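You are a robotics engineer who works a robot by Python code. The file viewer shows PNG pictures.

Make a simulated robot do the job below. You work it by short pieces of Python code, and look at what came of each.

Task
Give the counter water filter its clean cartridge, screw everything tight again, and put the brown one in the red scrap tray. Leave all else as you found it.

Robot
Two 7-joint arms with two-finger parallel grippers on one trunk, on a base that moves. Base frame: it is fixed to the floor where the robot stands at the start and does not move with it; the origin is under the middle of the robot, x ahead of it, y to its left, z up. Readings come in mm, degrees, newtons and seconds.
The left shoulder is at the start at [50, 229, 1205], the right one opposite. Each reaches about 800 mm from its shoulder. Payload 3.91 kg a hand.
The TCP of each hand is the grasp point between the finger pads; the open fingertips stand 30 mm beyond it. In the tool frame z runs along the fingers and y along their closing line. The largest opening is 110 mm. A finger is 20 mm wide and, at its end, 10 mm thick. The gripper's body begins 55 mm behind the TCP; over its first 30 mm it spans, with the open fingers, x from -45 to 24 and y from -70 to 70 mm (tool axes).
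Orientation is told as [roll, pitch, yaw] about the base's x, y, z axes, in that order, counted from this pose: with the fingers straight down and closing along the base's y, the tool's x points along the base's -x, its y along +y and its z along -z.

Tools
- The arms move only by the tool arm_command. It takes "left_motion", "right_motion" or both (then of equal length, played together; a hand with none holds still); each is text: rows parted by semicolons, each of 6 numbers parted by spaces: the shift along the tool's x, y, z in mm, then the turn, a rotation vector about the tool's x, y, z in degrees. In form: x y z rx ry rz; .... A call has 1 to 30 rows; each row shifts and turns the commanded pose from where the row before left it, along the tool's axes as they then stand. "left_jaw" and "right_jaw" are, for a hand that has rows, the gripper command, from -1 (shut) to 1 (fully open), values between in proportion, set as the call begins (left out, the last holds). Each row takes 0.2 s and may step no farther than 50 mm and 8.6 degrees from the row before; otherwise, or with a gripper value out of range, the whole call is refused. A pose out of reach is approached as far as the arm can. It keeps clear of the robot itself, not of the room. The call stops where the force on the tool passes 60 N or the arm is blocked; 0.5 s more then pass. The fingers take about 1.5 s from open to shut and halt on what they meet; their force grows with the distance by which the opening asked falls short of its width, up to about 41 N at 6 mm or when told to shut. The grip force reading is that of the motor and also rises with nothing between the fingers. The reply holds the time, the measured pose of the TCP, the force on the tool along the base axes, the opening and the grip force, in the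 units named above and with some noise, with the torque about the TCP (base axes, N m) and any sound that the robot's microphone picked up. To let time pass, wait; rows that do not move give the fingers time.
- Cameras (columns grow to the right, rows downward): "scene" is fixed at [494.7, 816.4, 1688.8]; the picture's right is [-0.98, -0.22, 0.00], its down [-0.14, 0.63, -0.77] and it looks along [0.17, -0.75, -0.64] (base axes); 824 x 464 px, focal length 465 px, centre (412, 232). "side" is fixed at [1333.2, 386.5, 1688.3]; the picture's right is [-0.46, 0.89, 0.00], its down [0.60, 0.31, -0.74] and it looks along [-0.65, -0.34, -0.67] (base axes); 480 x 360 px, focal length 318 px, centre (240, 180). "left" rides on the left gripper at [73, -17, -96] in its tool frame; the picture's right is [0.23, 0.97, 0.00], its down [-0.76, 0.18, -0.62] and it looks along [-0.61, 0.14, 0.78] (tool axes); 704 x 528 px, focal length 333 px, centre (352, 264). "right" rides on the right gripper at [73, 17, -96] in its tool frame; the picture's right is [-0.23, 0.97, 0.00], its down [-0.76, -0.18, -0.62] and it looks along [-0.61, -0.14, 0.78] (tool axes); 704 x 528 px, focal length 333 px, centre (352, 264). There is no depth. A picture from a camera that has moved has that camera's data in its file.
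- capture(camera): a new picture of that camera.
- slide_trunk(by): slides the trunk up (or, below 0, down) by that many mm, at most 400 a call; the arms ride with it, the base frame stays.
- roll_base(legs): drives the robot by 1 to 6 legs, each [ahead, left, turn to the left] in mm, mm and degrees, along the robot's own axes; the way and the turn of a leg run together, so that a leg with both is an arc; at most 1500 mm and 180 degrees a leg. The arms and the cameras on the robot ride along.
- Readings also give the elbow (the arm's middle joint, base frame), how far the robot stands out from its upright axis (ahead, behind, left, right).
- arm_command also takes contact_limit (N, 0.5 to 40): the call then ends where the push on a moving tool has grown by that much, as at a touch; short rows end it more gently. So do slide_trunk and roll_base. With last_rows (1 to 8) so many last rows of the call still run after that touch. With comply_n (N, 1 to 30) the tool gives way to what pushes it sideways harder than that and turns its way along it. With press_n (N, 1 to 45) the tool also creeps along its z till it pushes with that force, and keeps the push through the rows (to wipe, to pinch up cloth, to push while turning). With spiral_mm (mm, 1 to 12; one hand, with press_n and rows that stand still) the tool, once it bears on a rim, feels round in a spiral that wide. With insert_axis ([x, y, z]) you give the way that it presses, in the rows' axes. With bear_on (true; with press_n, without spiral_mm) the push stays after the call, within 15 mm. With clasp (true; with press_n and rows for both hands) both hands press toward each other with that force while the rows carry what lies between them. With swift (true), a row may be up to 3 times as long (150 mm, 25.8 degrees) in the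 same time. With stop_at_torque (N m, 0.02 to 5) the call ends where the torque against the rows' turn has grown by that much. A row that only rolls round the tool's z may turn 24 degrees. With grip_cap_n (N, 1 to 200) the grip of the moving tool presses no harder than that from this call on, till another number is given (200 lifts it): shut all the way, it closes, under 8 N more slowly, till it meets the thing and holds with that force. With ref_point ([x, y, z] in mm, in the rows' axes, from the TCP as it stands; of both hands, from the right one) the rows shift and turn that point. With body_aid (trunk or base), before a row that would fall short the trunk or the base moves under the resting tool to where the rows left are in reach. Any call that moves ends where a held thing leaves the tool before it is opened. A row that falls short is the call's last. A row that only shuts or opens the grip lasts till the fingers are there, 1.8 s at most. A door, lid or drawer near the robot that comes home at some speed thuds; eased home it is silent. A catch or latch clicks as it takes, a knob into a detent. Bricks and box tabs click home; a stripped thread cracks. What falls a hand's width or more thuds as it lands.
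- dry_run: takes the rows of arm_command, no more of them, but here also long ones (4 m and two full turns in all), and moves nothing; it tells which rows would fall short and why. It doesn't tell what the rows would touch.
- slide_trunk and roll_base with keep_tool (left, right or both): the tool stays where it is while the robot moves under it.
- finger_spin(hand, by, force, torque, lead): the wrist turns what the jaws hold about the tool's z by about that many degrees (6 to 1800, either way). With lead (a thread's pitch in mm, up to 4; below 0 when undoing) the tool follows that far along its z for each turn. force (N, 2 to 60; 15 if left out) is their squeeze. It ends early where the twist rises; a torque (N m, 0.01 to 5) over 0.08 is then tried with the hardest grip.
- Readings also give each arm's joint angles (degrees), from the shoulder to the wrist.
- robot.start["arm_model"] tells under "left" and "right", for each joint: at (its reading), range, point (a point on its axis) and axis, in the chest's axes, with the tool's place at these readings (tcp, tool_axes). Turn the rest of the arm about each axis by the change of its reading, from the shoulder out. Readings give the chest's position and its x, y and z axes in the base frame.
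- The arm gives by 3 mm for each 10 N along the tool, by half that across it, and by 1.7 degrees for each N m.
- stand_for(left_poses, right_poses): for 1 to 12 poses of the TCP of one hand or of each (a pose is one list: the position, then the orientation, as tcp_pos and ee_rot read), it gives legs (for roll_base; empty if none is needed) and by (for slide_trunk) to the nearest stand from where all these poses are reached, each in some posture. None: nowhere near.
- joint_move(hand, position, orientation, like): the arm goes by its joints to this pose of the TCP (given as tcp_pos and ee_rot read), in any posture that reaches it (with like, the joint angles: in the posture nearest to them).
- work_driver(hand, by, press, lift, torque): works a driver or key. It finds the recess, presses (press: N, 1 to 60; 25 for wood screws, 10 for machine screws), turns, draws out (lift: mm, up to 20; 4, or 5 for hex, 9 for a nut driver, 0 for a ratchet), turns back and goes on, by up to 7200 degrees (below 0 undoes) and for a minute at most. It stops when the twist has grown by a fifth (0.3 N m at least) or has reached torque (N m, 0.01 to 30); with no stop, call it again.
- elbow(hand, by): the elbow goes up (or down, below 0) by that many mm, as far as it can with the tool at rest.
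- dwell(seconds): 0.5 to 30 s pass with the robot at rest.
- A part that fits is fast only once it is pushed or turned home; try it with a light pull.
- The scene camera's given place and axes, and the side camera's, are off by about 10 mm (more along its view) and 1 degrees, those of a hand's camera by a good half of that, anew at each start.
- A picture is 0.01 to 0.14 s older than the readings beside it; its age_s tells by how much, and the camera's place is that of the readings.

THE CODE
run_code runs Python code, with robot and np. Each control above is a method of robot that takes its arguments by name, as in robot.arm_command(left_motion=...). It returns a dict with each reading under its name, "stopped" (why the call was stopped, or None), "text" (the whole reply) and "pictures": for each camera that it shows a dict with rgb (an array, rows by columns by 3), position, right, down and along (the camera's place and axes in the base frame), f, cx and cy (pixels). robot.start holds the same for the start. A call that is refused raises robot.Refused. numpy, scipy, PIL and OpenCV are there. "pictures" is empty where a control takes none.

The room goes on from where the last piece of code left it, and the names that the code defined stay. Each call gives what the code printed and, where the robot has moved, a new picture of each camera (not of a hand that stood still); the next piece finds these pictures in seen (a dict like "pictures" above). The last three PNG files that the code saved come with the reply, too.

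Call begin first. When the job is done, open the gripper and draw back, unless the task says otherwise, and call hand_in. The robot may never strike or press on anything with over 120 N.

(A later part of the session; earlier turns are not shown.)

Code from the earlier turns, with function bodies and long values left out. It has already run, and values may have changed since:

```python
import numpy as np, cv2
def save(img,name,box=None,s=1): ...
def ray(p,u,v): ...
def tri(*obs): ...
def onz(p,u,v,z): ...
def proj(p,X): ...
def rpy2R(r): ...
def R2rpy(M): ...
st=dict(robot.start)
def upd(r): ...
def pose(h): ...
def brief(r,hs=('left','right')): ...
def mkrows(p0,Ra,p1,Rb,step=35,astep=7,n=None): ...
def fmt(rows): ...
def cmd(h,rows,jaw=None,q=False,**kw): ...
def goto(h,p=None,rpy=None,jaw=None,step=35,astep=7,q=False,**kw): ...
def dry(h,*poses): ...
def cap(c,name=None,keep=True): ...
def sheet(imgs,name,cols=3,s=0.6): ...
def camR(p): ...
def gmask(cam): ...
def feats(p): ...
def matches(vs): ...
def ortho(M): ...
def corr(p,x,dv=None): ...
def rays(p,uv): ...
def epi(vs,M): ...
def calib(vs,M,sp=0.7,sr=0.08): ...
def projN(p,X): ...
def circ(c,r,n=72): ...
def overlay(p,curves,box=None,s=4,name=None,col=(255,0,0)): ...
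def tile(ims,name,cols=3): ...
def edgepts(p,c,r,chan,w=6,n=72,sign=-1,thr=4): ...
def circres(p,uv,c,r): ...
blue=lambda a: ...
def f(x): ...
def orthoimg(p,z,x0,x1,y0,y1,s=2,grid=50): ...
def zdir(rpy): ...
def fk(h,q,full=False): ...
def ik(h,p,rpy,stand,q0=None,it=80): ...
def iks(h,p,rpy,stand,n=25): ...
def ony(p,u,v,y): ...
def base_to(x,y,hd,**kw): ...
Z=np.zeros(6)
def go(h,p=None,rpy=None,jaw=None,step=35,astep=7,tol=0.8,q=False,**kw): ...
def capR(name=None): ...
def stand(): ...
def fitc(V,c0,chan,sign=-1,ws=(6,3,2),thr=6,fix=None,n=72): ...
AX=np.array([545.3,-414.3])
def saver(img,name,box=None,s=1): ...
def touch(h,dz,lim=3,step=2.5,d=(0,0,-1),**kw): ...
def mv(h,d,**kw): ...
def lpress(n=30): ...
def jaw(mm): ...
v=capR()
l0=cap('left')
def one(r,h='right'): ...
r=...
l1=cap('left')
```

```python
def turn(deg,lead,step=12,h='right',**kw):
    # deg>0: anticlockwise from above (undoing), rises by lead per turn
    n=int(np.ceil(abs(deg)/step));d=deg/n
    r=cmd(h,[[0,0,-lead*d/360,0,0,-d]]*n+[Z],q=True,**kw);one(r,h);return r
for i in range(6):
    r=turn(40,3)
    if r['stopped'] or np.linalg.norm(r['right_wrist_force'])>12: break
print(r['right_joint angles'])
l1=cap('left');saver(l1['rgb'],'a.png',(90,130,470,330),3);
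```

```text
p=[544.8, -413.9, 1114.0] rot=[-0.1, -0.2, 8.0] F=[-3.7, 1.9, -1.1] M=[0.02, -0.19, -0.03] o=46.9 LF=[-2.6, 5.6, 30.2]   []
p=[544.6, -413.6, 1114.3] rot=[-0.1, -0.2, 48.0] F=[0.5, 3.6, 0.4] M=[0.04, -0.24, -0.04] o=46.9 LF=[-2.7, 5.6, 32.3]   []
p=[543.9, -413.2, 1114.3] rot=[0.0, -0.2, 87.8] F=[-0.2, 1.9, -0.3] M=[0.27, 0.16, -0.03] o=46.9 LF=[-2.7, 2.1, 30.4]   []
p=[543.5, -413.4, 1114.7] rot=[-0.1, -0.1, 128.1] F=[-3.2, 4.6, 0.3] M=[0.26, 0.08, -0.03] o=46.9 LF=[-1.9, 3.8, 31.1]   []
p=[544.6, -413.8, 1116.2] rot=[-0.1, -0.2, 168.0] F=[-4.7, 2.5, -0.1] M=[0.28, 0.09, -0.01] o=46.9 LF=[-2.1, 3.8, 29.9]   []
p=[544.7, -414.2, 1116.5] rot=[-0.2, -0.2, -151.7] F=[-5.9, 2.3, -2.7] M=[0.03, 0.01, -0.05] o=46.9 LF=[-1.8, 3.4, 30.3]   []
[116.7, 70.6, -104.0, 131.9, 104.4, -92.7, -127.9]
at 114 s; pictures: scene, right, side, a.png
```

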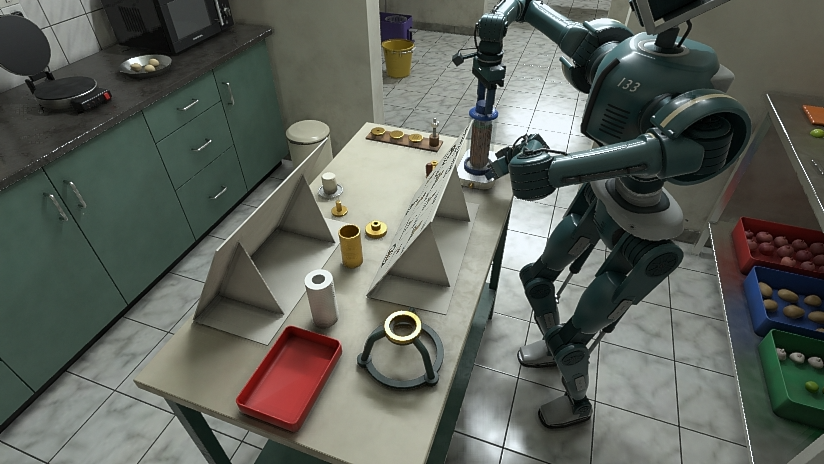

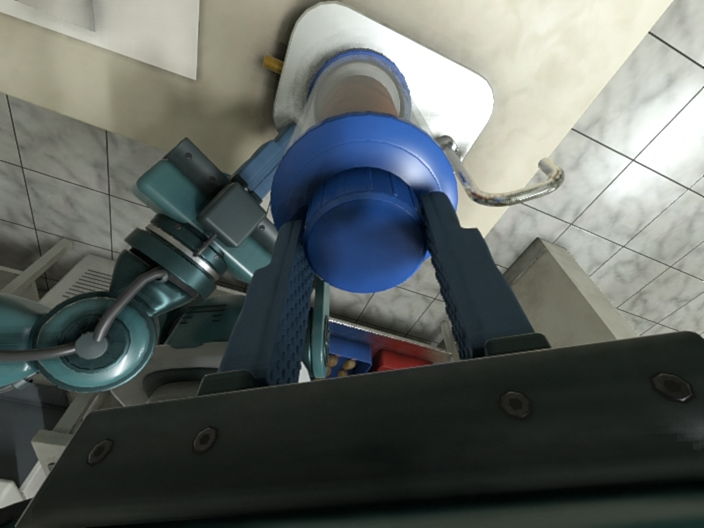

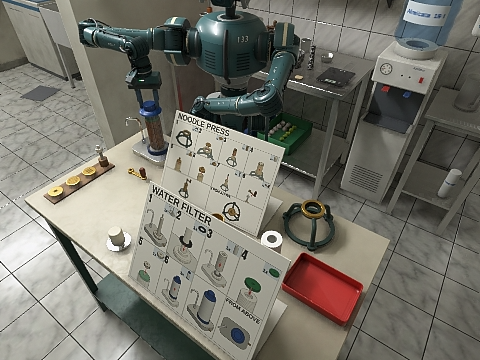

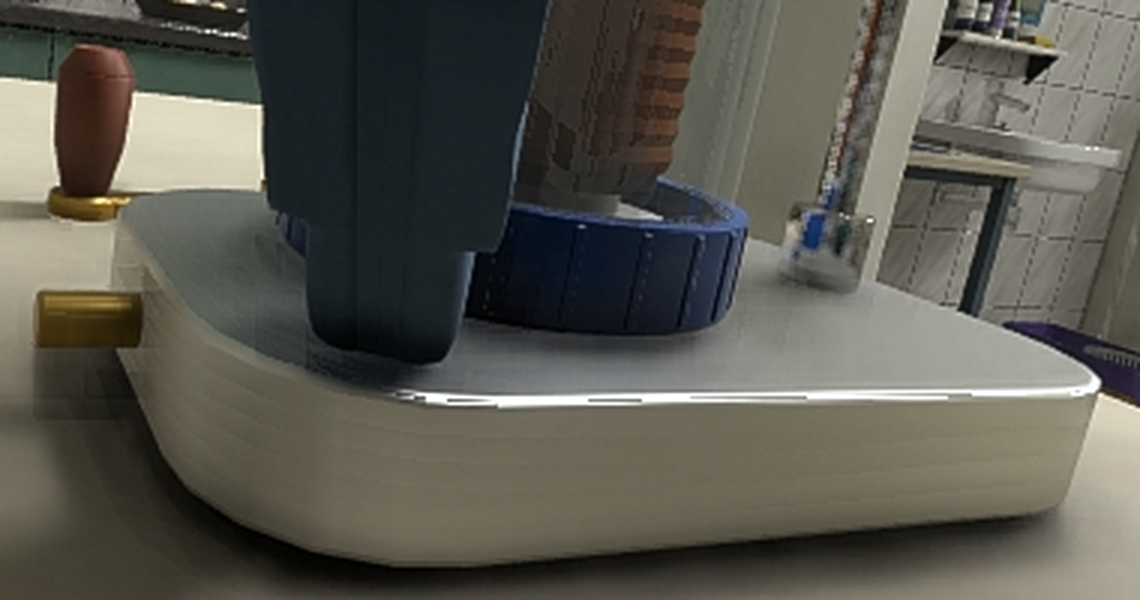

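```python
def yaw(h='right'):
    return st[h+'_ee_rot'][2]
def unwrapped():
    # yaw consistent with joint 7 (about 80 - J7)
    y=yaw();g=80-st['right_joint angles'][6];return y+360*round((g-y)/360)
def regrip(to,openmm,z=None,xy=None,**kw):
    z=pose('right')[0][2] if z is None else z
    xy=AX if xy is None else xy
    cmd('right',[Z],jaw=jaw(openmm),q=True)
    d=to-unwrapped();n=int(np.ceil(abs(d)/18))
    r=cmd('right',[[0,0,0,0,0,-d/n]]*n+[Z],q=True)
    if r['stopped']: one(r);return r
    r=go('right',[*xy,z],[0,0,to],tol=0.5,q=True)
    cmd('right',[Z],jaw=-1,q=True,**kw);r=cmd('right',[Z]*2,q=True);one(r);return r
tot=268.3
r=regrip(-60,64,1116.5);y0=unwrapped()
r=mv('right',[0,0,1.5],q=True);one(r)
for i in range(9):
    r=turn(30,3)
    if r['stopped'] or np.linalg.norm(r['right_wrist_force'])>16: break
tot+=unwrapped()-y0;print(tot)
l1=cap('left');saver(l1['rgb'],'a.png',(90,130,470,330),3);
```

```text
p=[546.1, -415.7, 1115.5] rot=[-0.3, -0.2, -60.2] F=[-3.9, -2.1, -0.3] M=[-0.18, -0.08, -0.02] o=47.0 LF=[-2.3, 4.1, 30.9]   []
p=[546.0, -415.7, 1115.5] rot=[-0.3, -0.2, -60.2] F=[-1.6, -2.0, -3.4] M=[-0.23, -0.01, -0.02] o=47.0 LF=[-2.4, 4.4, 31.2]   []
p=[546.3, -415.4, 1115.7] rot=[-0.4, -0.1, -30.1] F=[-1.6, -1.5, -4.3] M=[-0.21, -0.04, -0.06] o=47.0 LF=[-2.8, 4.4, 30.2]   []
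p=[546.3, -415.2, 1116.0] rot=[-0.3, -0.2, -0.1] F=[-0.1, 1.1, -6.2] M=[-0.28, -0.09, -0.08] o=47.0 LF=[-3.2, 5.1, 30.6]   []
p=[545.3, -414.3, 1115.8] rot=[-0.4, 0.0, 30.2] F=[-3.7, 0.9, -4.4] M=[0.08, -0.19, -0.03] o=47.0 LF=[-1.4, 3.7, 31.8]   []
p=[545.1, -414.1, 1116.1] rot=[-0.2, -0.1, 60.1] F=[-3.3, -0.6, -3.9] M=[0.1, -0.22, -0.04] o=47.0 LF=[-2.1, 4.9, 29.9]   []
p=[543.8, -413.0, 1115.7] rot=[-0.2, -0.1, 90.0] F=[-4.3, 2.3, -4.1] M=[0.09, -0.23, -0.06] o=47.0 LF=[-2.5, 4.4, 31.8]   []
p=[543.5, -413.1, 1116.0] rot=[-0.2, -0.1, 119.8] F=[-3.6, 2.7, -5.9] M=[0.09, -0.26, -0.06] o=47.0 LF=[-1.9, 3.6, 30.0]   []
p=[543.3, -413.3, 1116.2] rot=[-0.1, 0.0, 149.9] F=[-5.5, -0.4, -3.8] M=[0.3, 0.11, -0.04] o=47.0 LF=[-2.3, 4.1, 30.3]   []
p=[544.3, -414.3, 1118.5] rot=[-0.3, 0.0, 179.9] F=[-5.2, -1.2, -9.7] M=[0.28, 0.05, -0.03] o=47.0 LF=[-3.5, 4.8, 31.3]   []
p=[544.4, -414.6, 1118.7] rot=[-0.2, -0.2, -150.1] F=[-4.2, -3.5, -7.1] M=[0.04, -0.01, -0.03] o=47.0 LF=[-3.6, 5.4, 30.9]   []
538.4000000000001
at 131 s; pictures: scene, side, a.png
```

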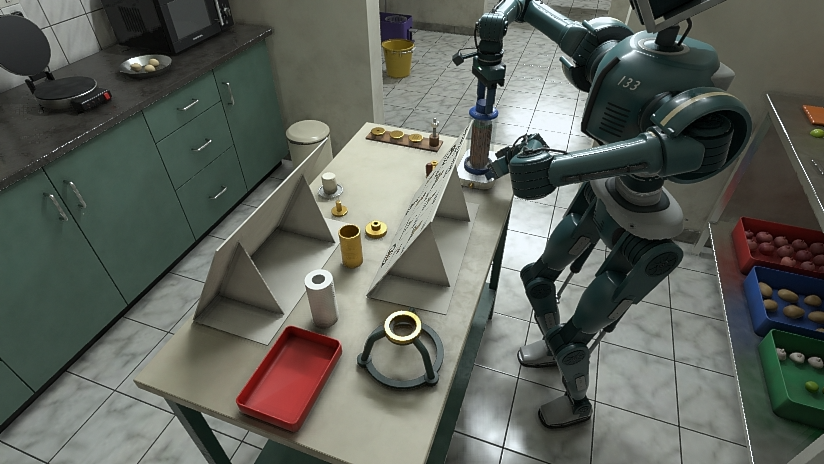

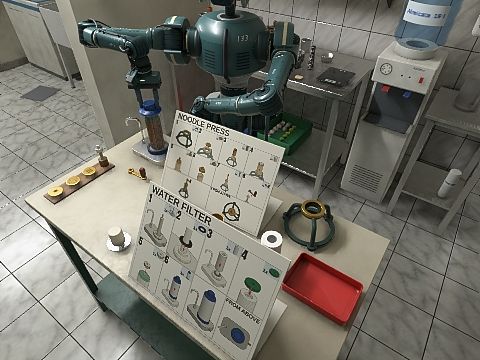

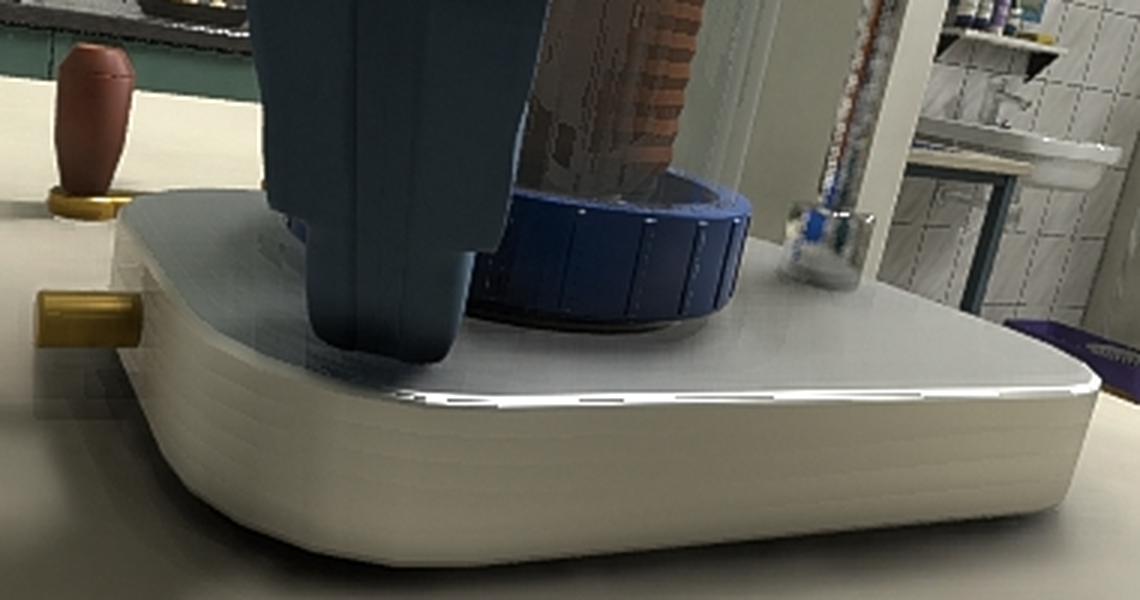

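```python
r=regrip(-60,64,1118.7);y0=unwrapped()
r=mv('right',[0,0,2.0],q=True);one(r)
for i in range(9):
    r=turn(30,3)
    if r['stopped'] or np.linalg.norm(r['right_wrist_force'])>16: break
tot+=unwrapped()-y0;print(tot)
l1=cap('left');saver(l1['rgb'],'a.png',(90,130,470,330),3);
```

```text
p=[544.3, -414.7, 1118.7] rot=[0.2, 0.1, -60.0] F=[1.0, 0.3, 0.5] M=[0.08, -0.21, 0.03] o=46.7 LF=[-2.4, 3.0, 30.3]   []
p=[544.3, -414.7, 1118.7] rot=[0.2, 0.1, -60.0] F=[-0.2, 1.1, -2.9] M=[0.08, -0.21, 0.01] o=46.7 LF=[-2.9, 4.3, 30.9]   []
p=[544.5, -414.6, 1118.9] rot=[0.2, 0.0, -30.1] F=[1.1, 0.9, -6.0] M=[-0.01, -0.01, -0.05] o=46.7 LF=[-2.8, 3.0, 30.9]   []
p=[544.4, -414.4, 1119.2] rot=[0.2, 0.0, 0.3] F=[3.1, 2.1, -6.1] M=[-0.02, 0.1, -0.01] o=46.7 LF=[-3.8, 4.6, 31.9]   []
p=[545.0, -414.6, 1120.7] rot=[0.1, 0.0, 30.4] F=[2.9, 0.2, -3.2] M=[0.01, 0.13, -0.03] o=46.7 LF=[-3.2, 4.5, 31.3]   []
p=[545.0, -414.5, 1121.0] rot=[0.2, 0.0, 60.0] F=[2.6, 4.1, -6.0] M=[-0.08, 0.09, -0.05] o=46.7 LF=[-2.6, 2.7, 30.4]   []
p=[544.8, -414.4, 1121.2] rot=[0.2, 0.0, 90.1] F=[0.7, 4.4, -6.1] M=[0.01, 0.06, -0.07] o=46.7 LF=[-2.2, 3.3, 30.8]   []
p=[544.5, -414.5, 1121.7] rot=[0.2, -0.1, 119.8] F=[-0.5, 3.6, -5.7] M=[-0.06, 0.03, -0.03] o=46.7 LF=[-2.6, 2.7, 30.7]   []
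p=[544.4, -414.7, 1121.9] rot=[0.2, 0.0, 150.2] F=[-0.4, 5.1, -6.4] M=[-0.29, -0.01, -0.02] o=46.7 LF=[-2.8, 3.6, 30.3]   []
p=[544.3, -414.9, 1122.2] rot=[0.2, 0.0, 179.7] F=[1.0, 2.2, -6.1] M=[-0.22, -0.06, -0.03] o=46.7 LF=[-3.0, 3.7, 30.9]   []
p=[543.8, -414.5, 1122.4] rot=[0.2, 0.0, -149.7] F=[1.3, 2.3, -8.8] M=[-0.28, -0.05, -0.06] o=46.7 LF=[-3.4, 4.3, 31.4]   []
808.7
at 149 s; pictures: scene, right, side, a.png
```

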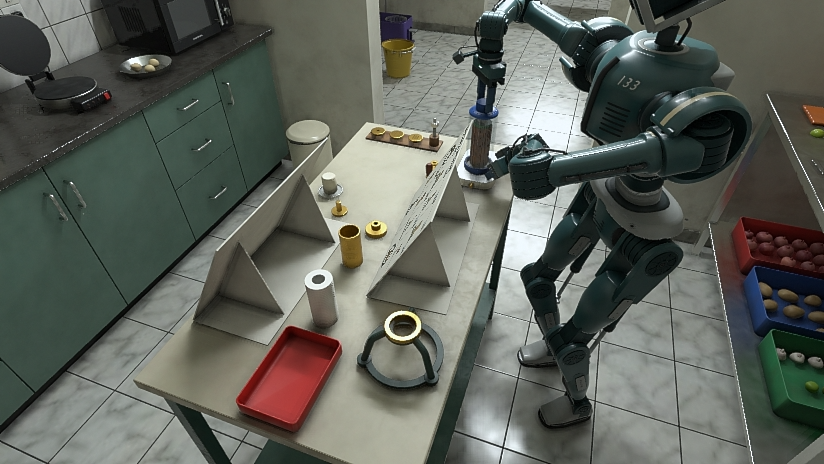

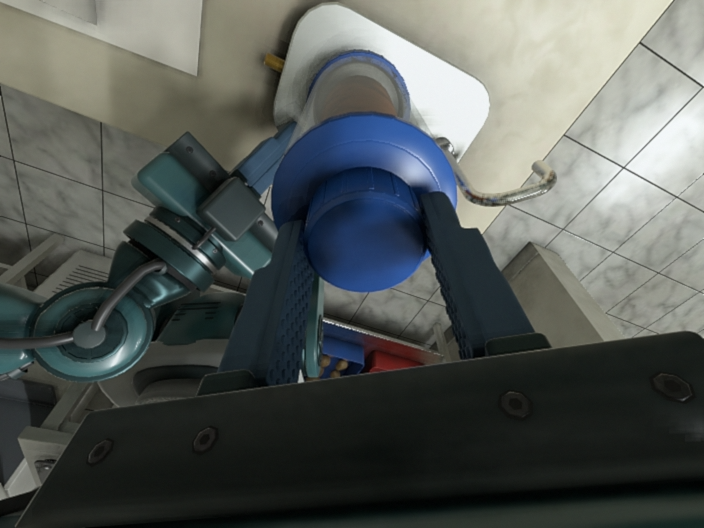

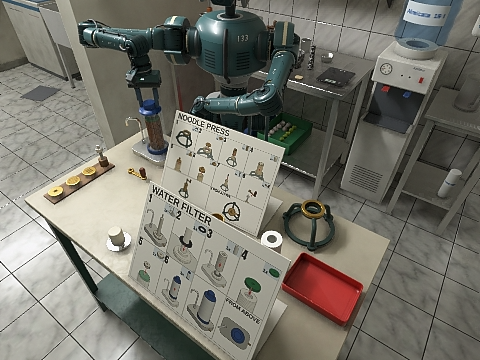

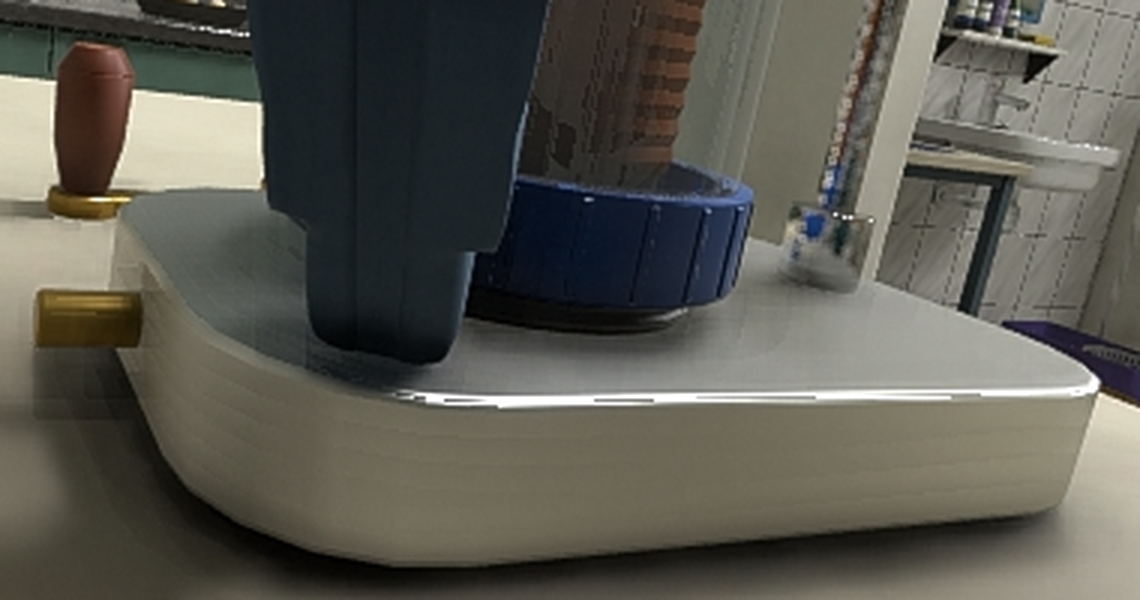

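```python
r=regrip(-60,64,1121.5);y0=unwrapped()
r=mv('right',[0,0,2.5],q=True);one(r)
for i in range(9):
    r=turn(30,3)
    if r['stopped'] or np.linalg.norm(r['right_wrist_force'])>16: break
tot+=unwrapped()-y0;print(tot)
l1=cap('left');saver(l1['rgb'],'a.png',(90,130,470,330),3);
```

```text
p=[544.8, -413.9, 1121.9] rot=[-0.2, -0.1, -59.7] F=[-2.3, 0.1, 0.1] M=[0.04, 0.04, -0.01] o=47.0 LF=[-1.9, 2.9, 31.3]   []
p=[544.8, -413.9, 1121.9] rot=[-0.2, -0.1, -59.7] F=[-1.8, 0.0, -8.6] M=[0.04, 0.05, -0.03] o=47.0 LF=[-1.4, 4.2, 30.5]   []
p=[545.0, -414.3, 1121.8] rot=[-0.2, 0.0, -29.8] F=[-1.8, 0.5, -8.8] M=[0.03, 0.02, -0.09] o=47.0 LF=[-2.9, 4.1, 31.2]   []
p=[545.0, -414.4, 1122.0] rot=[-0.2, 0.0, 0.1] F=[-3.9, 0.1, -9.0] M=[-0.08, -0.05, -0.01] o=47.0 LF=[-2.1, 3.5, 30.0]   []
p=[545.0, -414.5, 1122.3] rot=[-0.2, 0.0, 30.1] F=[-4.6, 1.3, -7.7] M=[0.08, -0.01, -0.02] o=47.0 LF=[-2.8, 4.5, 31.0]   []
p=[545.4, -413.7, 1122.8] rot=[-0.1, 0.0, 60.1] F=[-4.3, 0.6, -8.3] M=[0.02, -0.03, -0.06] o=47.0 LF=[-2.4, 3.2, 30.6]   []
p=[545.4, -413.7, 1123.1] rot=[-0.1, 0.0, 90.2] F=[-1.8, -3.7, -8.4] M=[0.09, 0.06, -0.01] o=47.0 LF=[-2.8, 4.7, 29.7]   []
p=[545.5, -413.7, 1123.3] rot=[-0.2, 0.0, 120.0] F=[-0.1, -1.8, -9.5] M=[0.05, 0.08, 0.01] o=47.0 LF=[-3.6, 4.9, 31.6]   []
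p=[544.5, -415.0, 1124.0] rot=[-0.1, 0.0, 150.1] F=[-2.7, 0.4, -10.3] M=[0.01, 0.05, -0.03] o=47.0 LF=[-2.0, 5.0, 30.5]   []
p=[544.6, -415.0, 1124.2] rot=[-0.2, 0.1, -179.8] F=[-3.9, 0.1, -9.7] M=[-0.02, 0.07, -0.07] o=47.0 LF=[-2.5, 4.6, 30.5]   []
p=[544.6, -414.9, 1124.5] rot=[-0.2, 0.0, -149.8] F=[-3.8, 0.9, -12.0] M=[0.03, 0.02, -0.05] o=47.0 LF=[-2.1, 4.8, 32.1]   []
1078.6
at 166 s; pictures: scene, side, a.png
```

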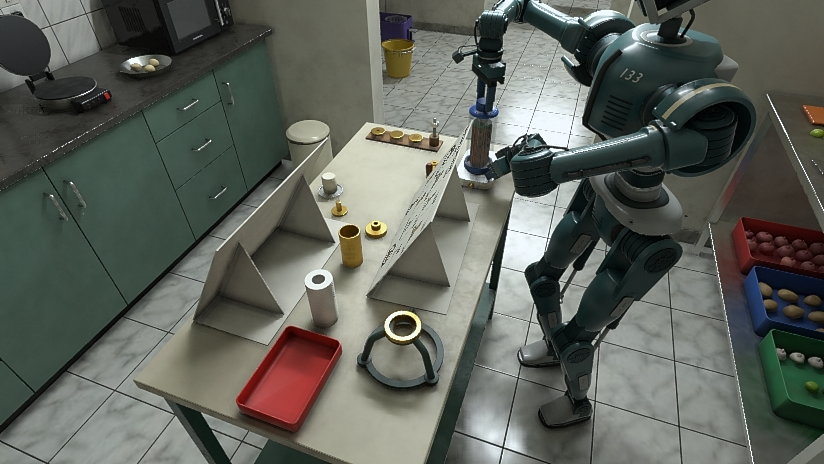

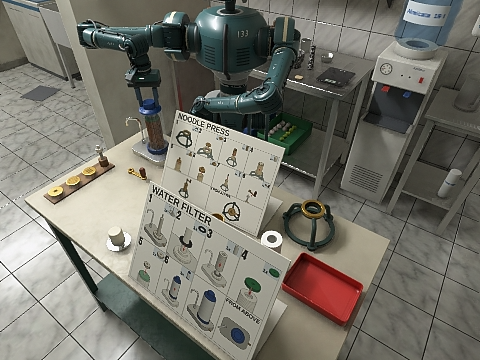

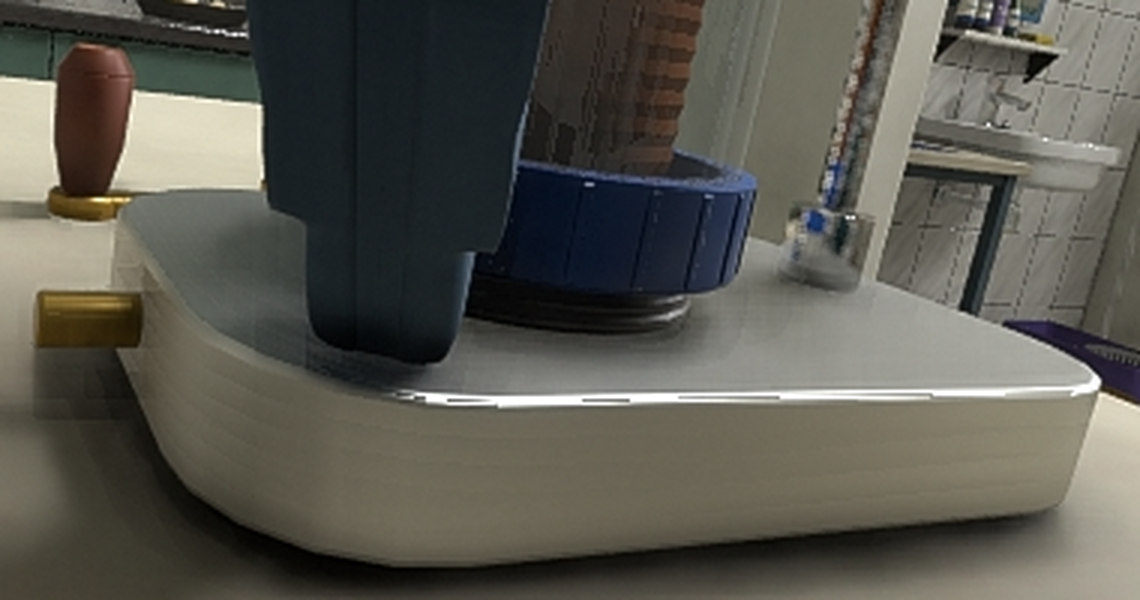

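```python
print(st['chest position'],st['right_joint angles'])
r=regrip(-60,64,1123.5);y0=unwrapped()
r=mv('right',[0,0,2.5],q=True);one(r)
for i in range(13):
    zb=pose('right')[0][2]
    r=turn(20,3)
    if r['stopped'] or np.linalg.norm(r['right_wrist_force'])>16: break
    if r['right_wrist_force'][2]>-4.5 and pose('right')[0][2]-zb>0.7: print('free?');break
tot+=unwrapped()-y0;print(tot)
l1=cap('left');saver(l1['rgb'],'a.png',(90,130,470,330),3);
```

```text
[151.6, -276.6, 1255.0] [103.9, 71.4, -92.3, 132.5, 100.9, -94.8, -128.7]
p=[545.1, -413.1, 1123.9] rot=[-0.1, -0.3, -60.1] F=[-3.0, -0.3, 0.2] M=[-0.24, -0.01, 0.02] o=46.8 LF=[-1.7, 3.8, 29.1]   []
p=[545.1, -413.2, 1123.9] rot=[-0.1, -0.3, -60.1] F=[-3.0, 1.9, -7.5] M=[-0.22, -0.08, -0.04] o=46.8 LF=[-1.5, 3.2, 28.5]   []
p=[544.6, -412.3, 1124.7] rot=[-0.4, -0.2, -40.1] F=[0.5, -0.2, -2.4] M=[0.01, -0.06, 0.02] o=46.8 LF=[-2.6, 4.4, 28.6]   []
free?
1098.6
at 176 s; pictures: scene, right, side, a.png
```

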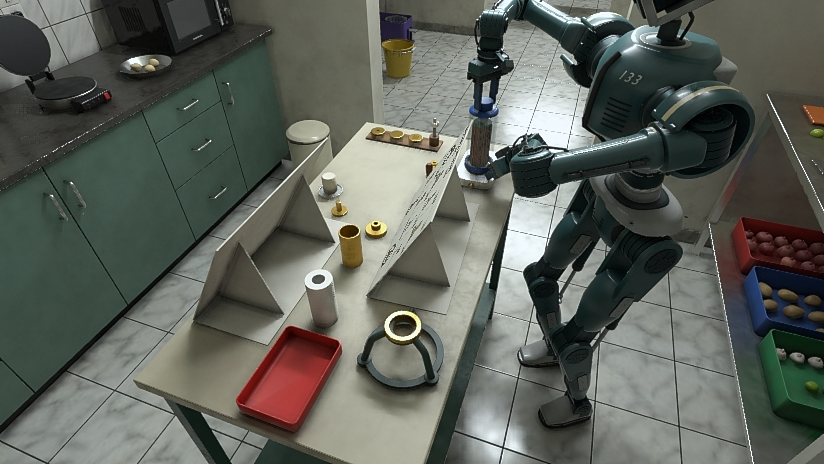

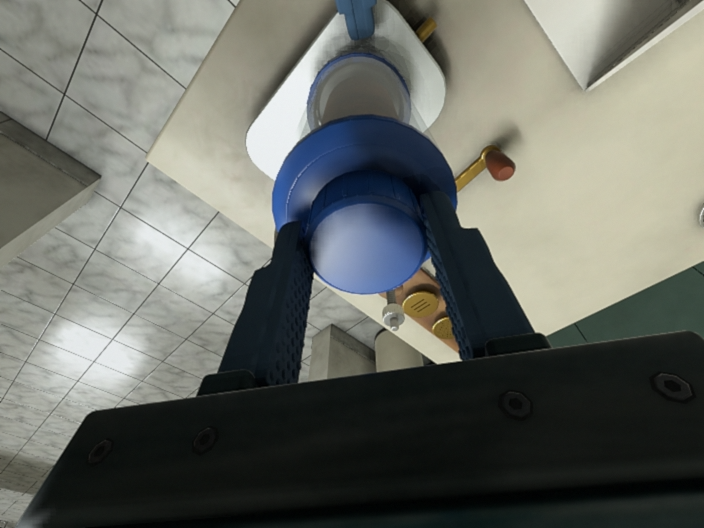

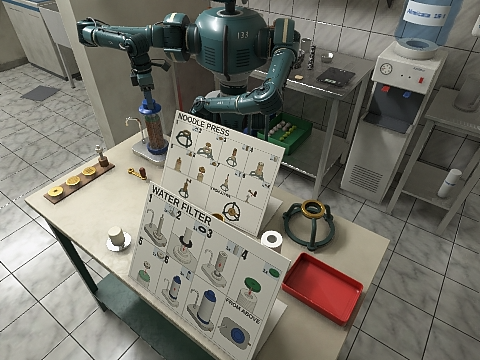

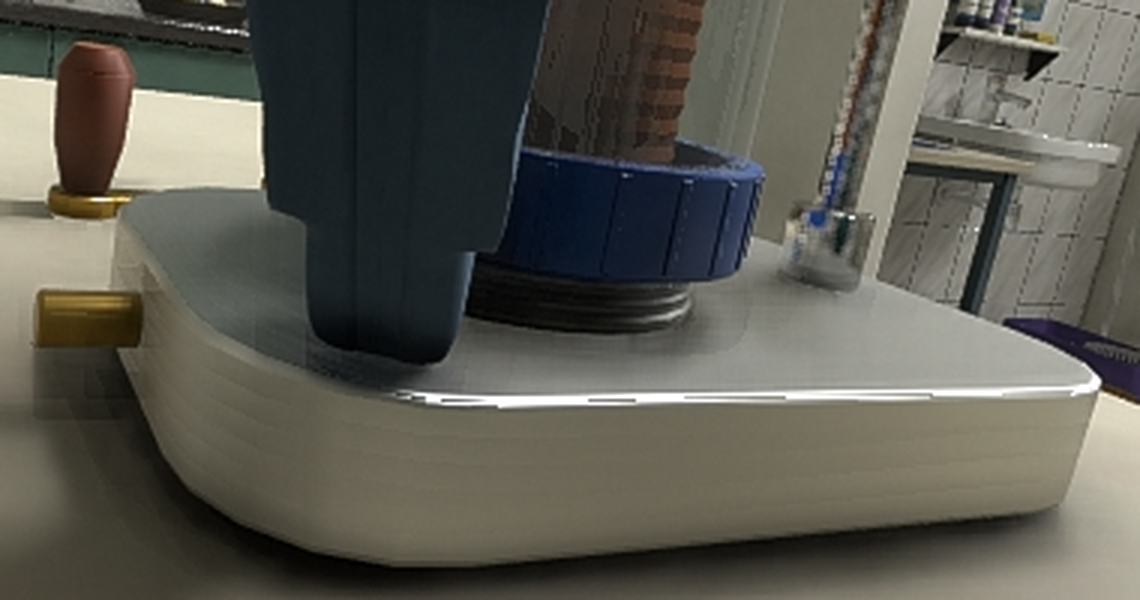

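```python
H_free=dict(p=pose('right')[0],rpy=list(st['right_ee_rot']),v=cap('right'))
r=touch('right',12,5,2,d=(0,0,1))
if not r['stopped']:
    r=go('right',[*AX,1200],[0,0,-40],step=8,contact_limit=5)
l1=cap('left');saver(l1['rgb'],'a.png',(90,130,470,380),3);
dry('right',([*AX,1320],[0,0,-40]),([790,-400,1320],[0,0,-10]),([790,-340,1110],[0,0,-10]));
```

```text
t=177.5 stopped=None
  right: p=[543.6, -414.0, 1138.8] rot=[0.0, 0.2, -40.0] F=[-0.3, -1.3, -2.0] M=[0.0, -0.01, 0.0] open=46.8 gf=40.6
t=182.1 stopped=None
  right: p=[546.3, -413.7, 1202.5] rot=[0.0, 0.1, -40.0] F=[1.3, 0.6, -3.6] M=[-0.01, 0.04, -0.01] open=46.8 gf=40.9
every row is in reach
at 182 s; pictures: scene, right, side, a.png
```

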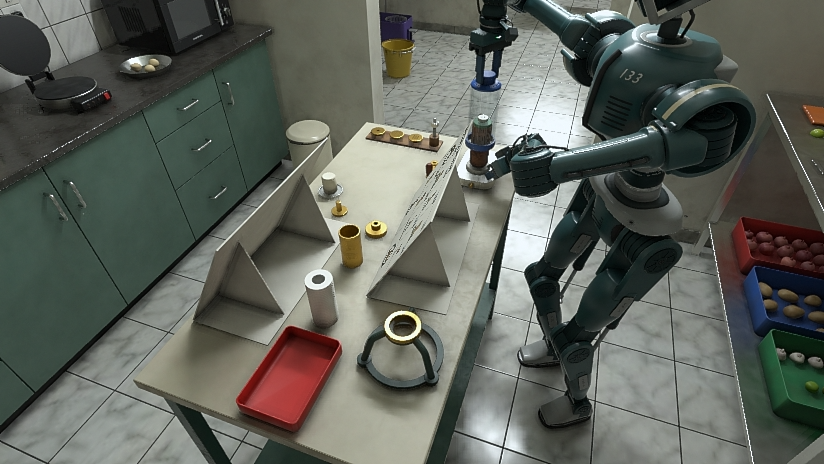

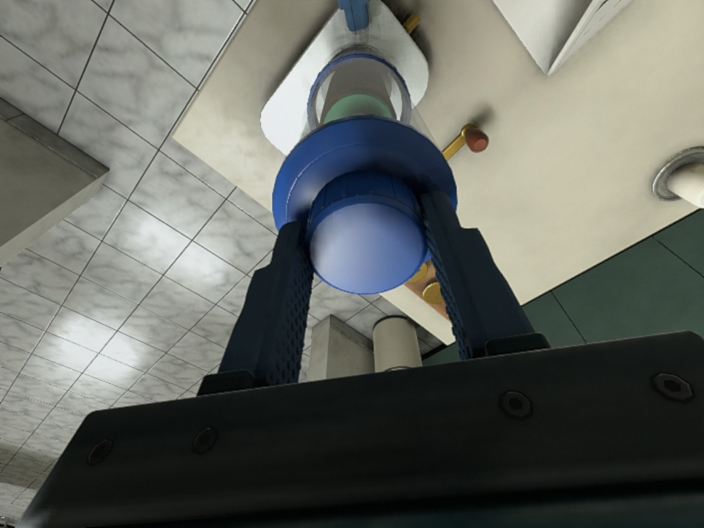

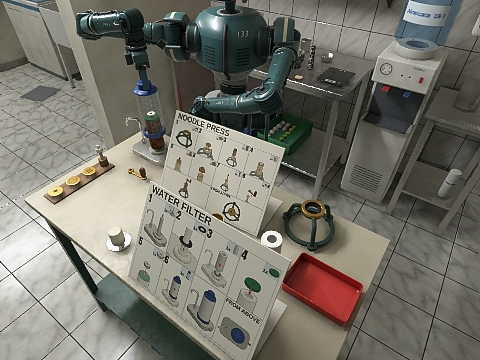

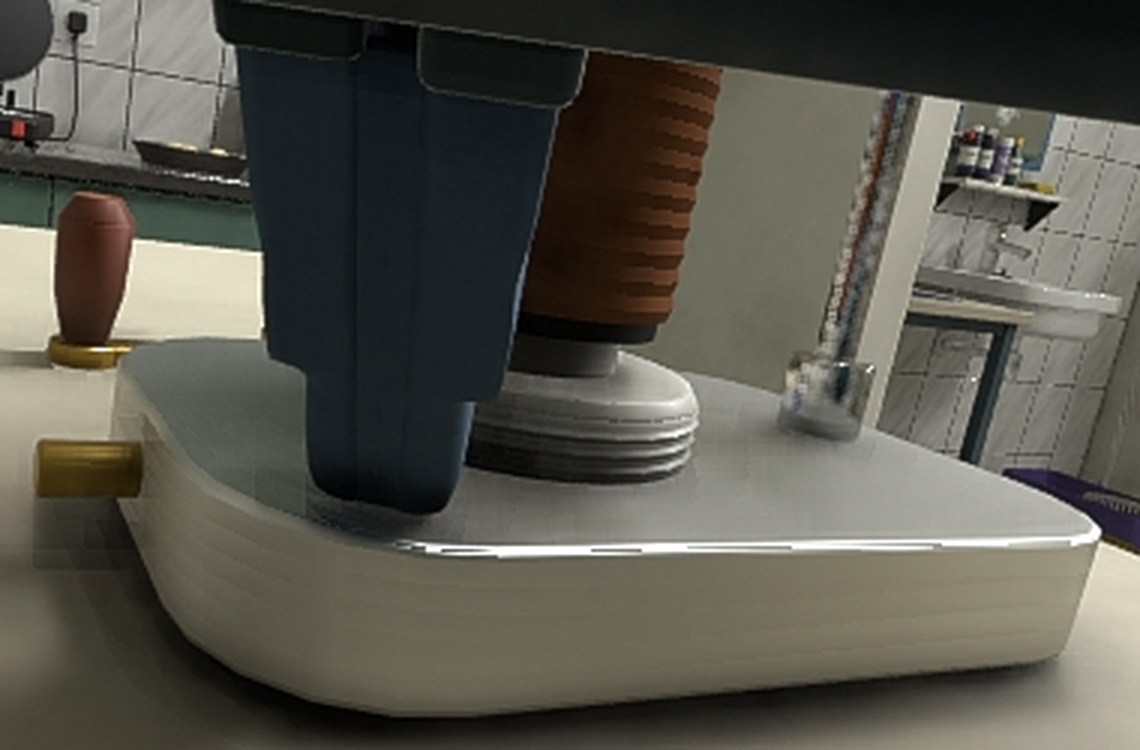

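```python
r=go('right',[*AX,1322],[0,0,-40],step=10,contact_limit=5)
print(r['right_joint angles'],r['chest position'],r['left_wrist_force'])
a=cap('side',keep=False);b=cap('scene',keep=False)
save(a['rgb'],'a.png',(100,30,200,180),6);save(b['rgb'],'b.png',(430,20,540,200),6)
```

```text
t=189.2 stopped=None
  right: p=[544.6, -414.4, 1323.7] rot=[0.0, 0.1, -40.0] F=[-0.2, 0.2, -2.8] M=[0.0, 0.0, -0.01] open=46.8 gf=40.6
[137.2, 59.3, -94.4, 110.7, 127.4, -113.8, 118.6] [151.0, -278.1, 1250.1] [-1.5, 4.1, 28.2]
at 189 s; pictures: scene, right, side, a.png, b.png
```

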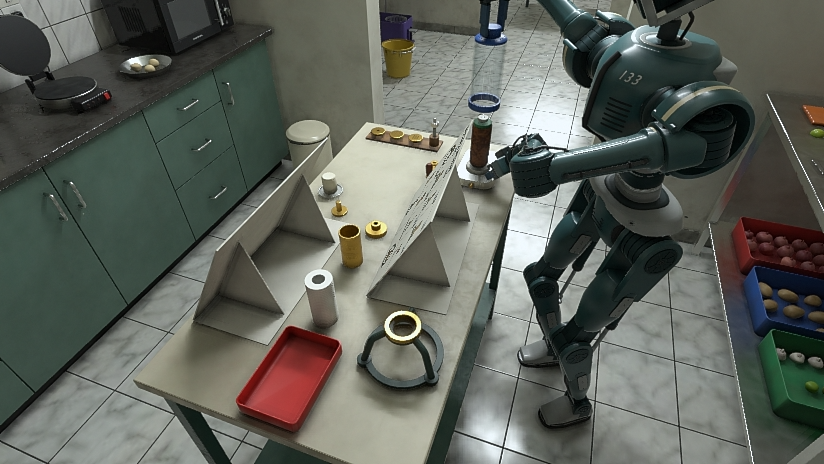

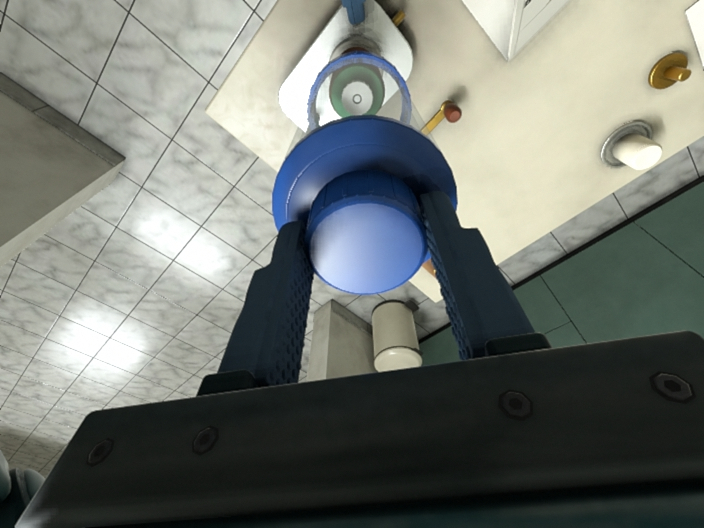

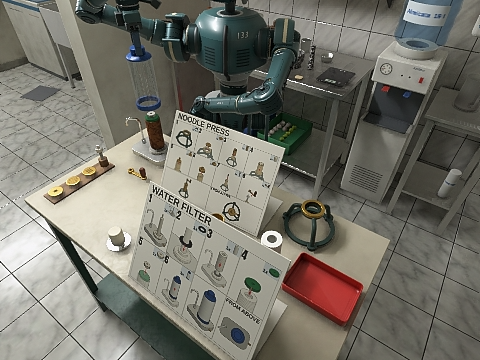

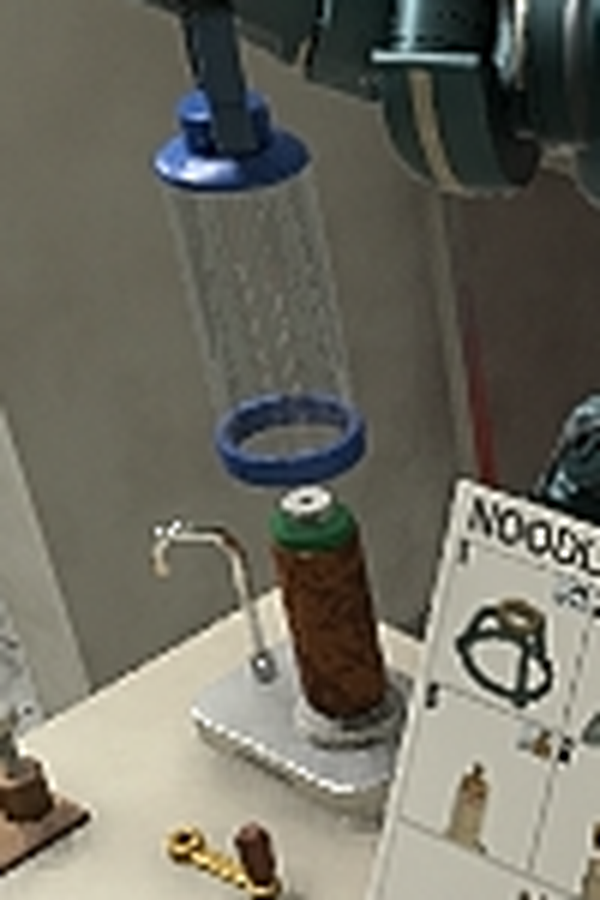

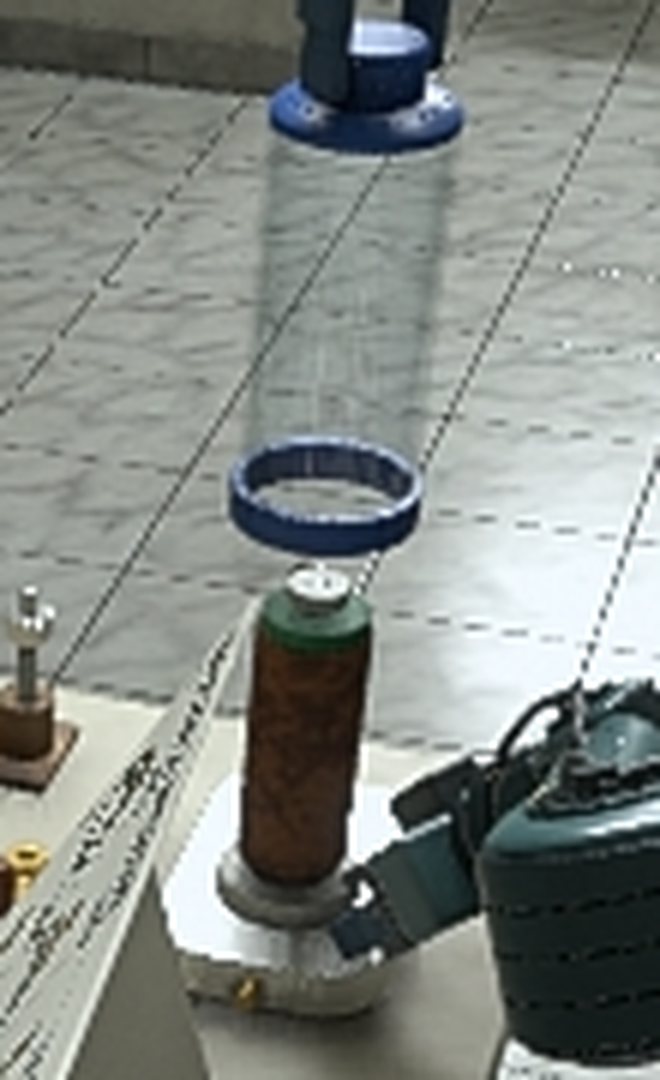

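```python
HP=np.array([800,-315.])
dry('right',([700,-415,1322],[0,0,-10]),([*HP,1200],[0,0,0]),([*HP,1090],[0,0,0]));
r=go('right',[700,-415,1322],[0,0,-10],step=20)
r=go('right',[*HP,1190],[0,0,0],step=20);print(r['right_joint angles'],r['left_wrist_force'])
v=capR('a.png')
```

```text
every row is in reach
t=192.7 stopped=None
  right: p=[701.6, -414.7, 1322.7] rot=[0.3, 0.2, -10.0] F=[-0.2, 0.3, -2.6] M=[0.0, -0.04, -0.02] open=46.8 gf=40.9
t=196.6 stopped=None
  right: p=[799.0, -313.9, 1188.4] rot=[0.2, 0.5, 0.2] F=[-0.1, 0.1, -2.7] M=[0.03, 0.02, 0.0] open=46.8 gf=41.3
[112.3, 27.5, -111.4, 53.5, 112.5, -93.6, 42.6] [-2.1, 3.2, 29.8]
at 197 s; pictures: scene, right, side, a.png
```

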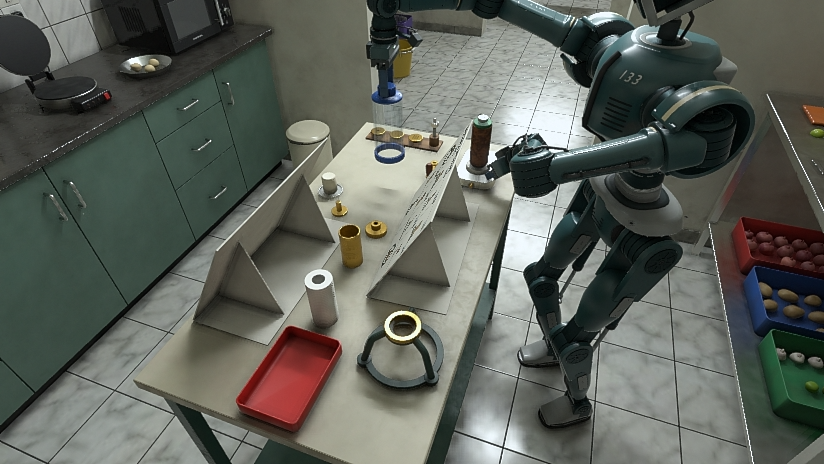

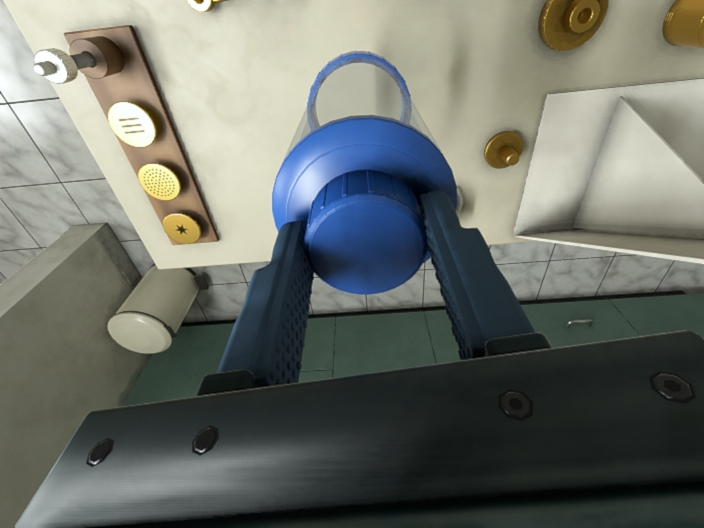

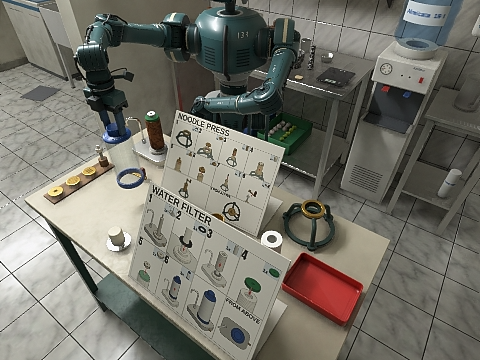

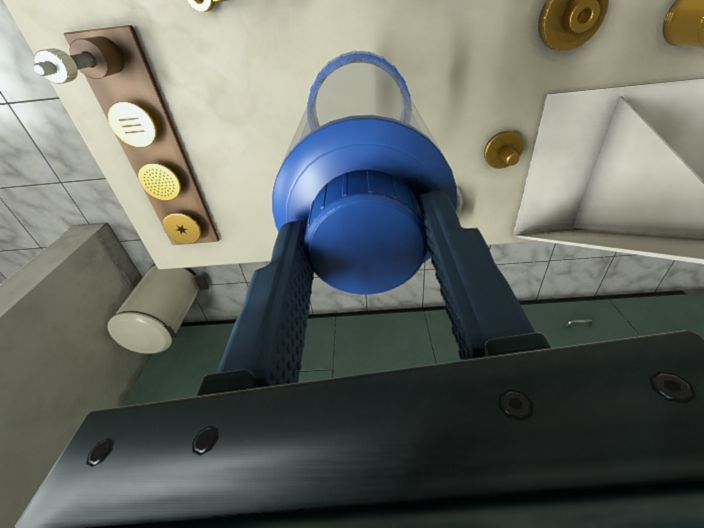

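```python
r=go('right',[*HP,1105],[0,0,0],step=15)
r=touch('right',22,4,1.2)
r=upd(robot.dwell(seconds=0.6));print(r['right_mean force'],r['right_tcp_pos'])
```

```text
t=200.4 stopped=None
  right: p=[799.8, -315.9, 1105.7] rot=[0.3, -0.1, 0.3] F=[-1.1, 0.7, -1.9] M=[0.01, 0.01, -0.04] open=46.8 gf=40.9
t=204.6 stopped=stopped in row 18 (right hand): the force on the tool changed by as much as was asked; the commanded pose now lies on the row's line, as far along as the tool got
  right: p=[800.4, -315.1, 1087.1] rot=[0.2, -0.2, 0.3] F=[-0.4, 0.9, 0.0] M=[-0.06, -0.01, -0.01] open=46.8 gf=40.9
[0.08, 0.05, -0.37] [800.5, -315.1, 1087.1]
at 205 s; pictures: scene, right, side
```

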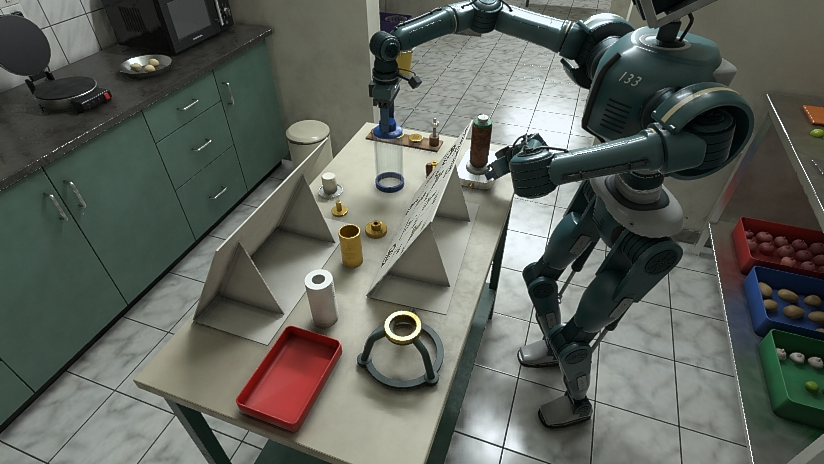

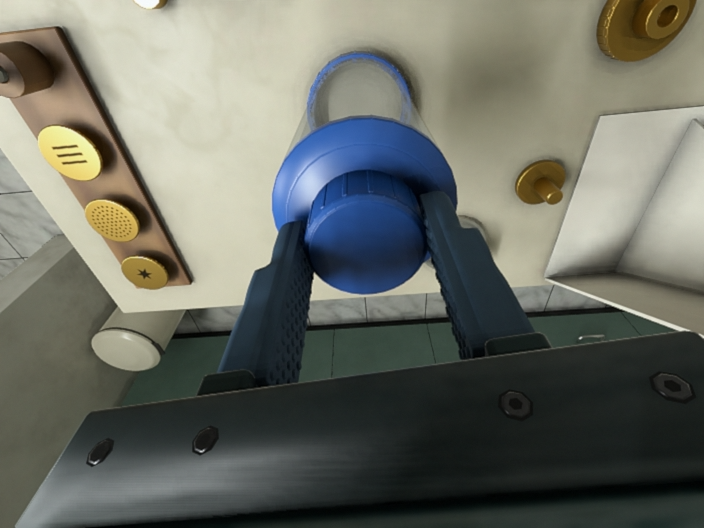

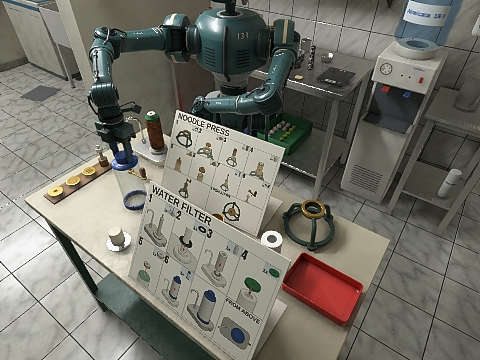

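```python
H_park=dict(p=pose('right')[0],rpy=list(st['right_ee_rot']))
r=cmd('right',[Z],jaw=jaw(70))
r=go('right',[*HP,1170],[0,0,0],step=15);vh=capR()
r=go('right',[640,-410,1170],[0,0,10],jaw=1)
V=[]
for p,rp in [([*AX,1130],[0,0,90]),([*AX,1130],[0,0,-50]),([490,-420,1120],[0,0,15]),([*AX,1110],[0,0,20])]:
    r=go('right',p,rp);V.append(capR())
green=lambda a:a[...,1]-0.5*(a[...,0]+a[...,2])
tile([overlay(v,[circ([*AX,1055],14),circ([*AX,1040],26)],s=4) for v in V],'a.png',2)
```

```text
t=205.9 stopped=None
  right: p=[801.0, -315.7, 1087.6] rot=[0.1, -0.1, 0.2] F=[0.9, 0.0, -0.6] M=[0.01, -0.02, 0.01] open=70.1 gf=0.1
t=209.9 stopped=None
  right: p=[800.5, -314.8, 1169.9] rot=[0.0, 0.0, -0.2] F=[1.3, -0.8, -0.4] M=[0.01, 0.01, 0.01] open=70.1 gf=0.0
t=212.9 stopped=None
  right: p=[641.6, -409.4, 1168.4] rot=[0.1, 0.3, 9.9] F=[0.0, 0.4, 1.1] M=[0.0, -0.03, 0.01] open=110.0 gf=0.1
t=217.6 stopped=None
  right: p=[545.6, -414.1, 1130.2] rot=[0.1, 0.2, 90.2] F=[-1.1, -0.7, 0.8] M=[0.02, 0.03, 0.0] open=110.0 gf=0.0
t=223.8 stopped=None
  right: p=[546.2, -415.0, 1130.4] rot=[0.1, -0.1, -50.2] F=[-0.5, 0.4, -0.2] M=[0.02, 0.02, 0.03] open=110.0 gf=0.0
t=227.8 stopped=None
  right: p=[491.6, -420.2, 1120.0] rot=[0.0, 0.1, 14.8] F=[0.2, -0.3, 0.5] M=[-0.03, -0.05, 0.0] open=110.0 gf=0.0
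t=230.2 stopped=None
  right: p=[544.8, -414.6, 1109.1] rot=[0.0, -0.1, 19.7] F=[-0.7, 0.3, -0.1] M=[0.01, -0.03, 0.01] open=110.0 gf=0.1
at 230 s; pictures: scene, right, side, a.png
```

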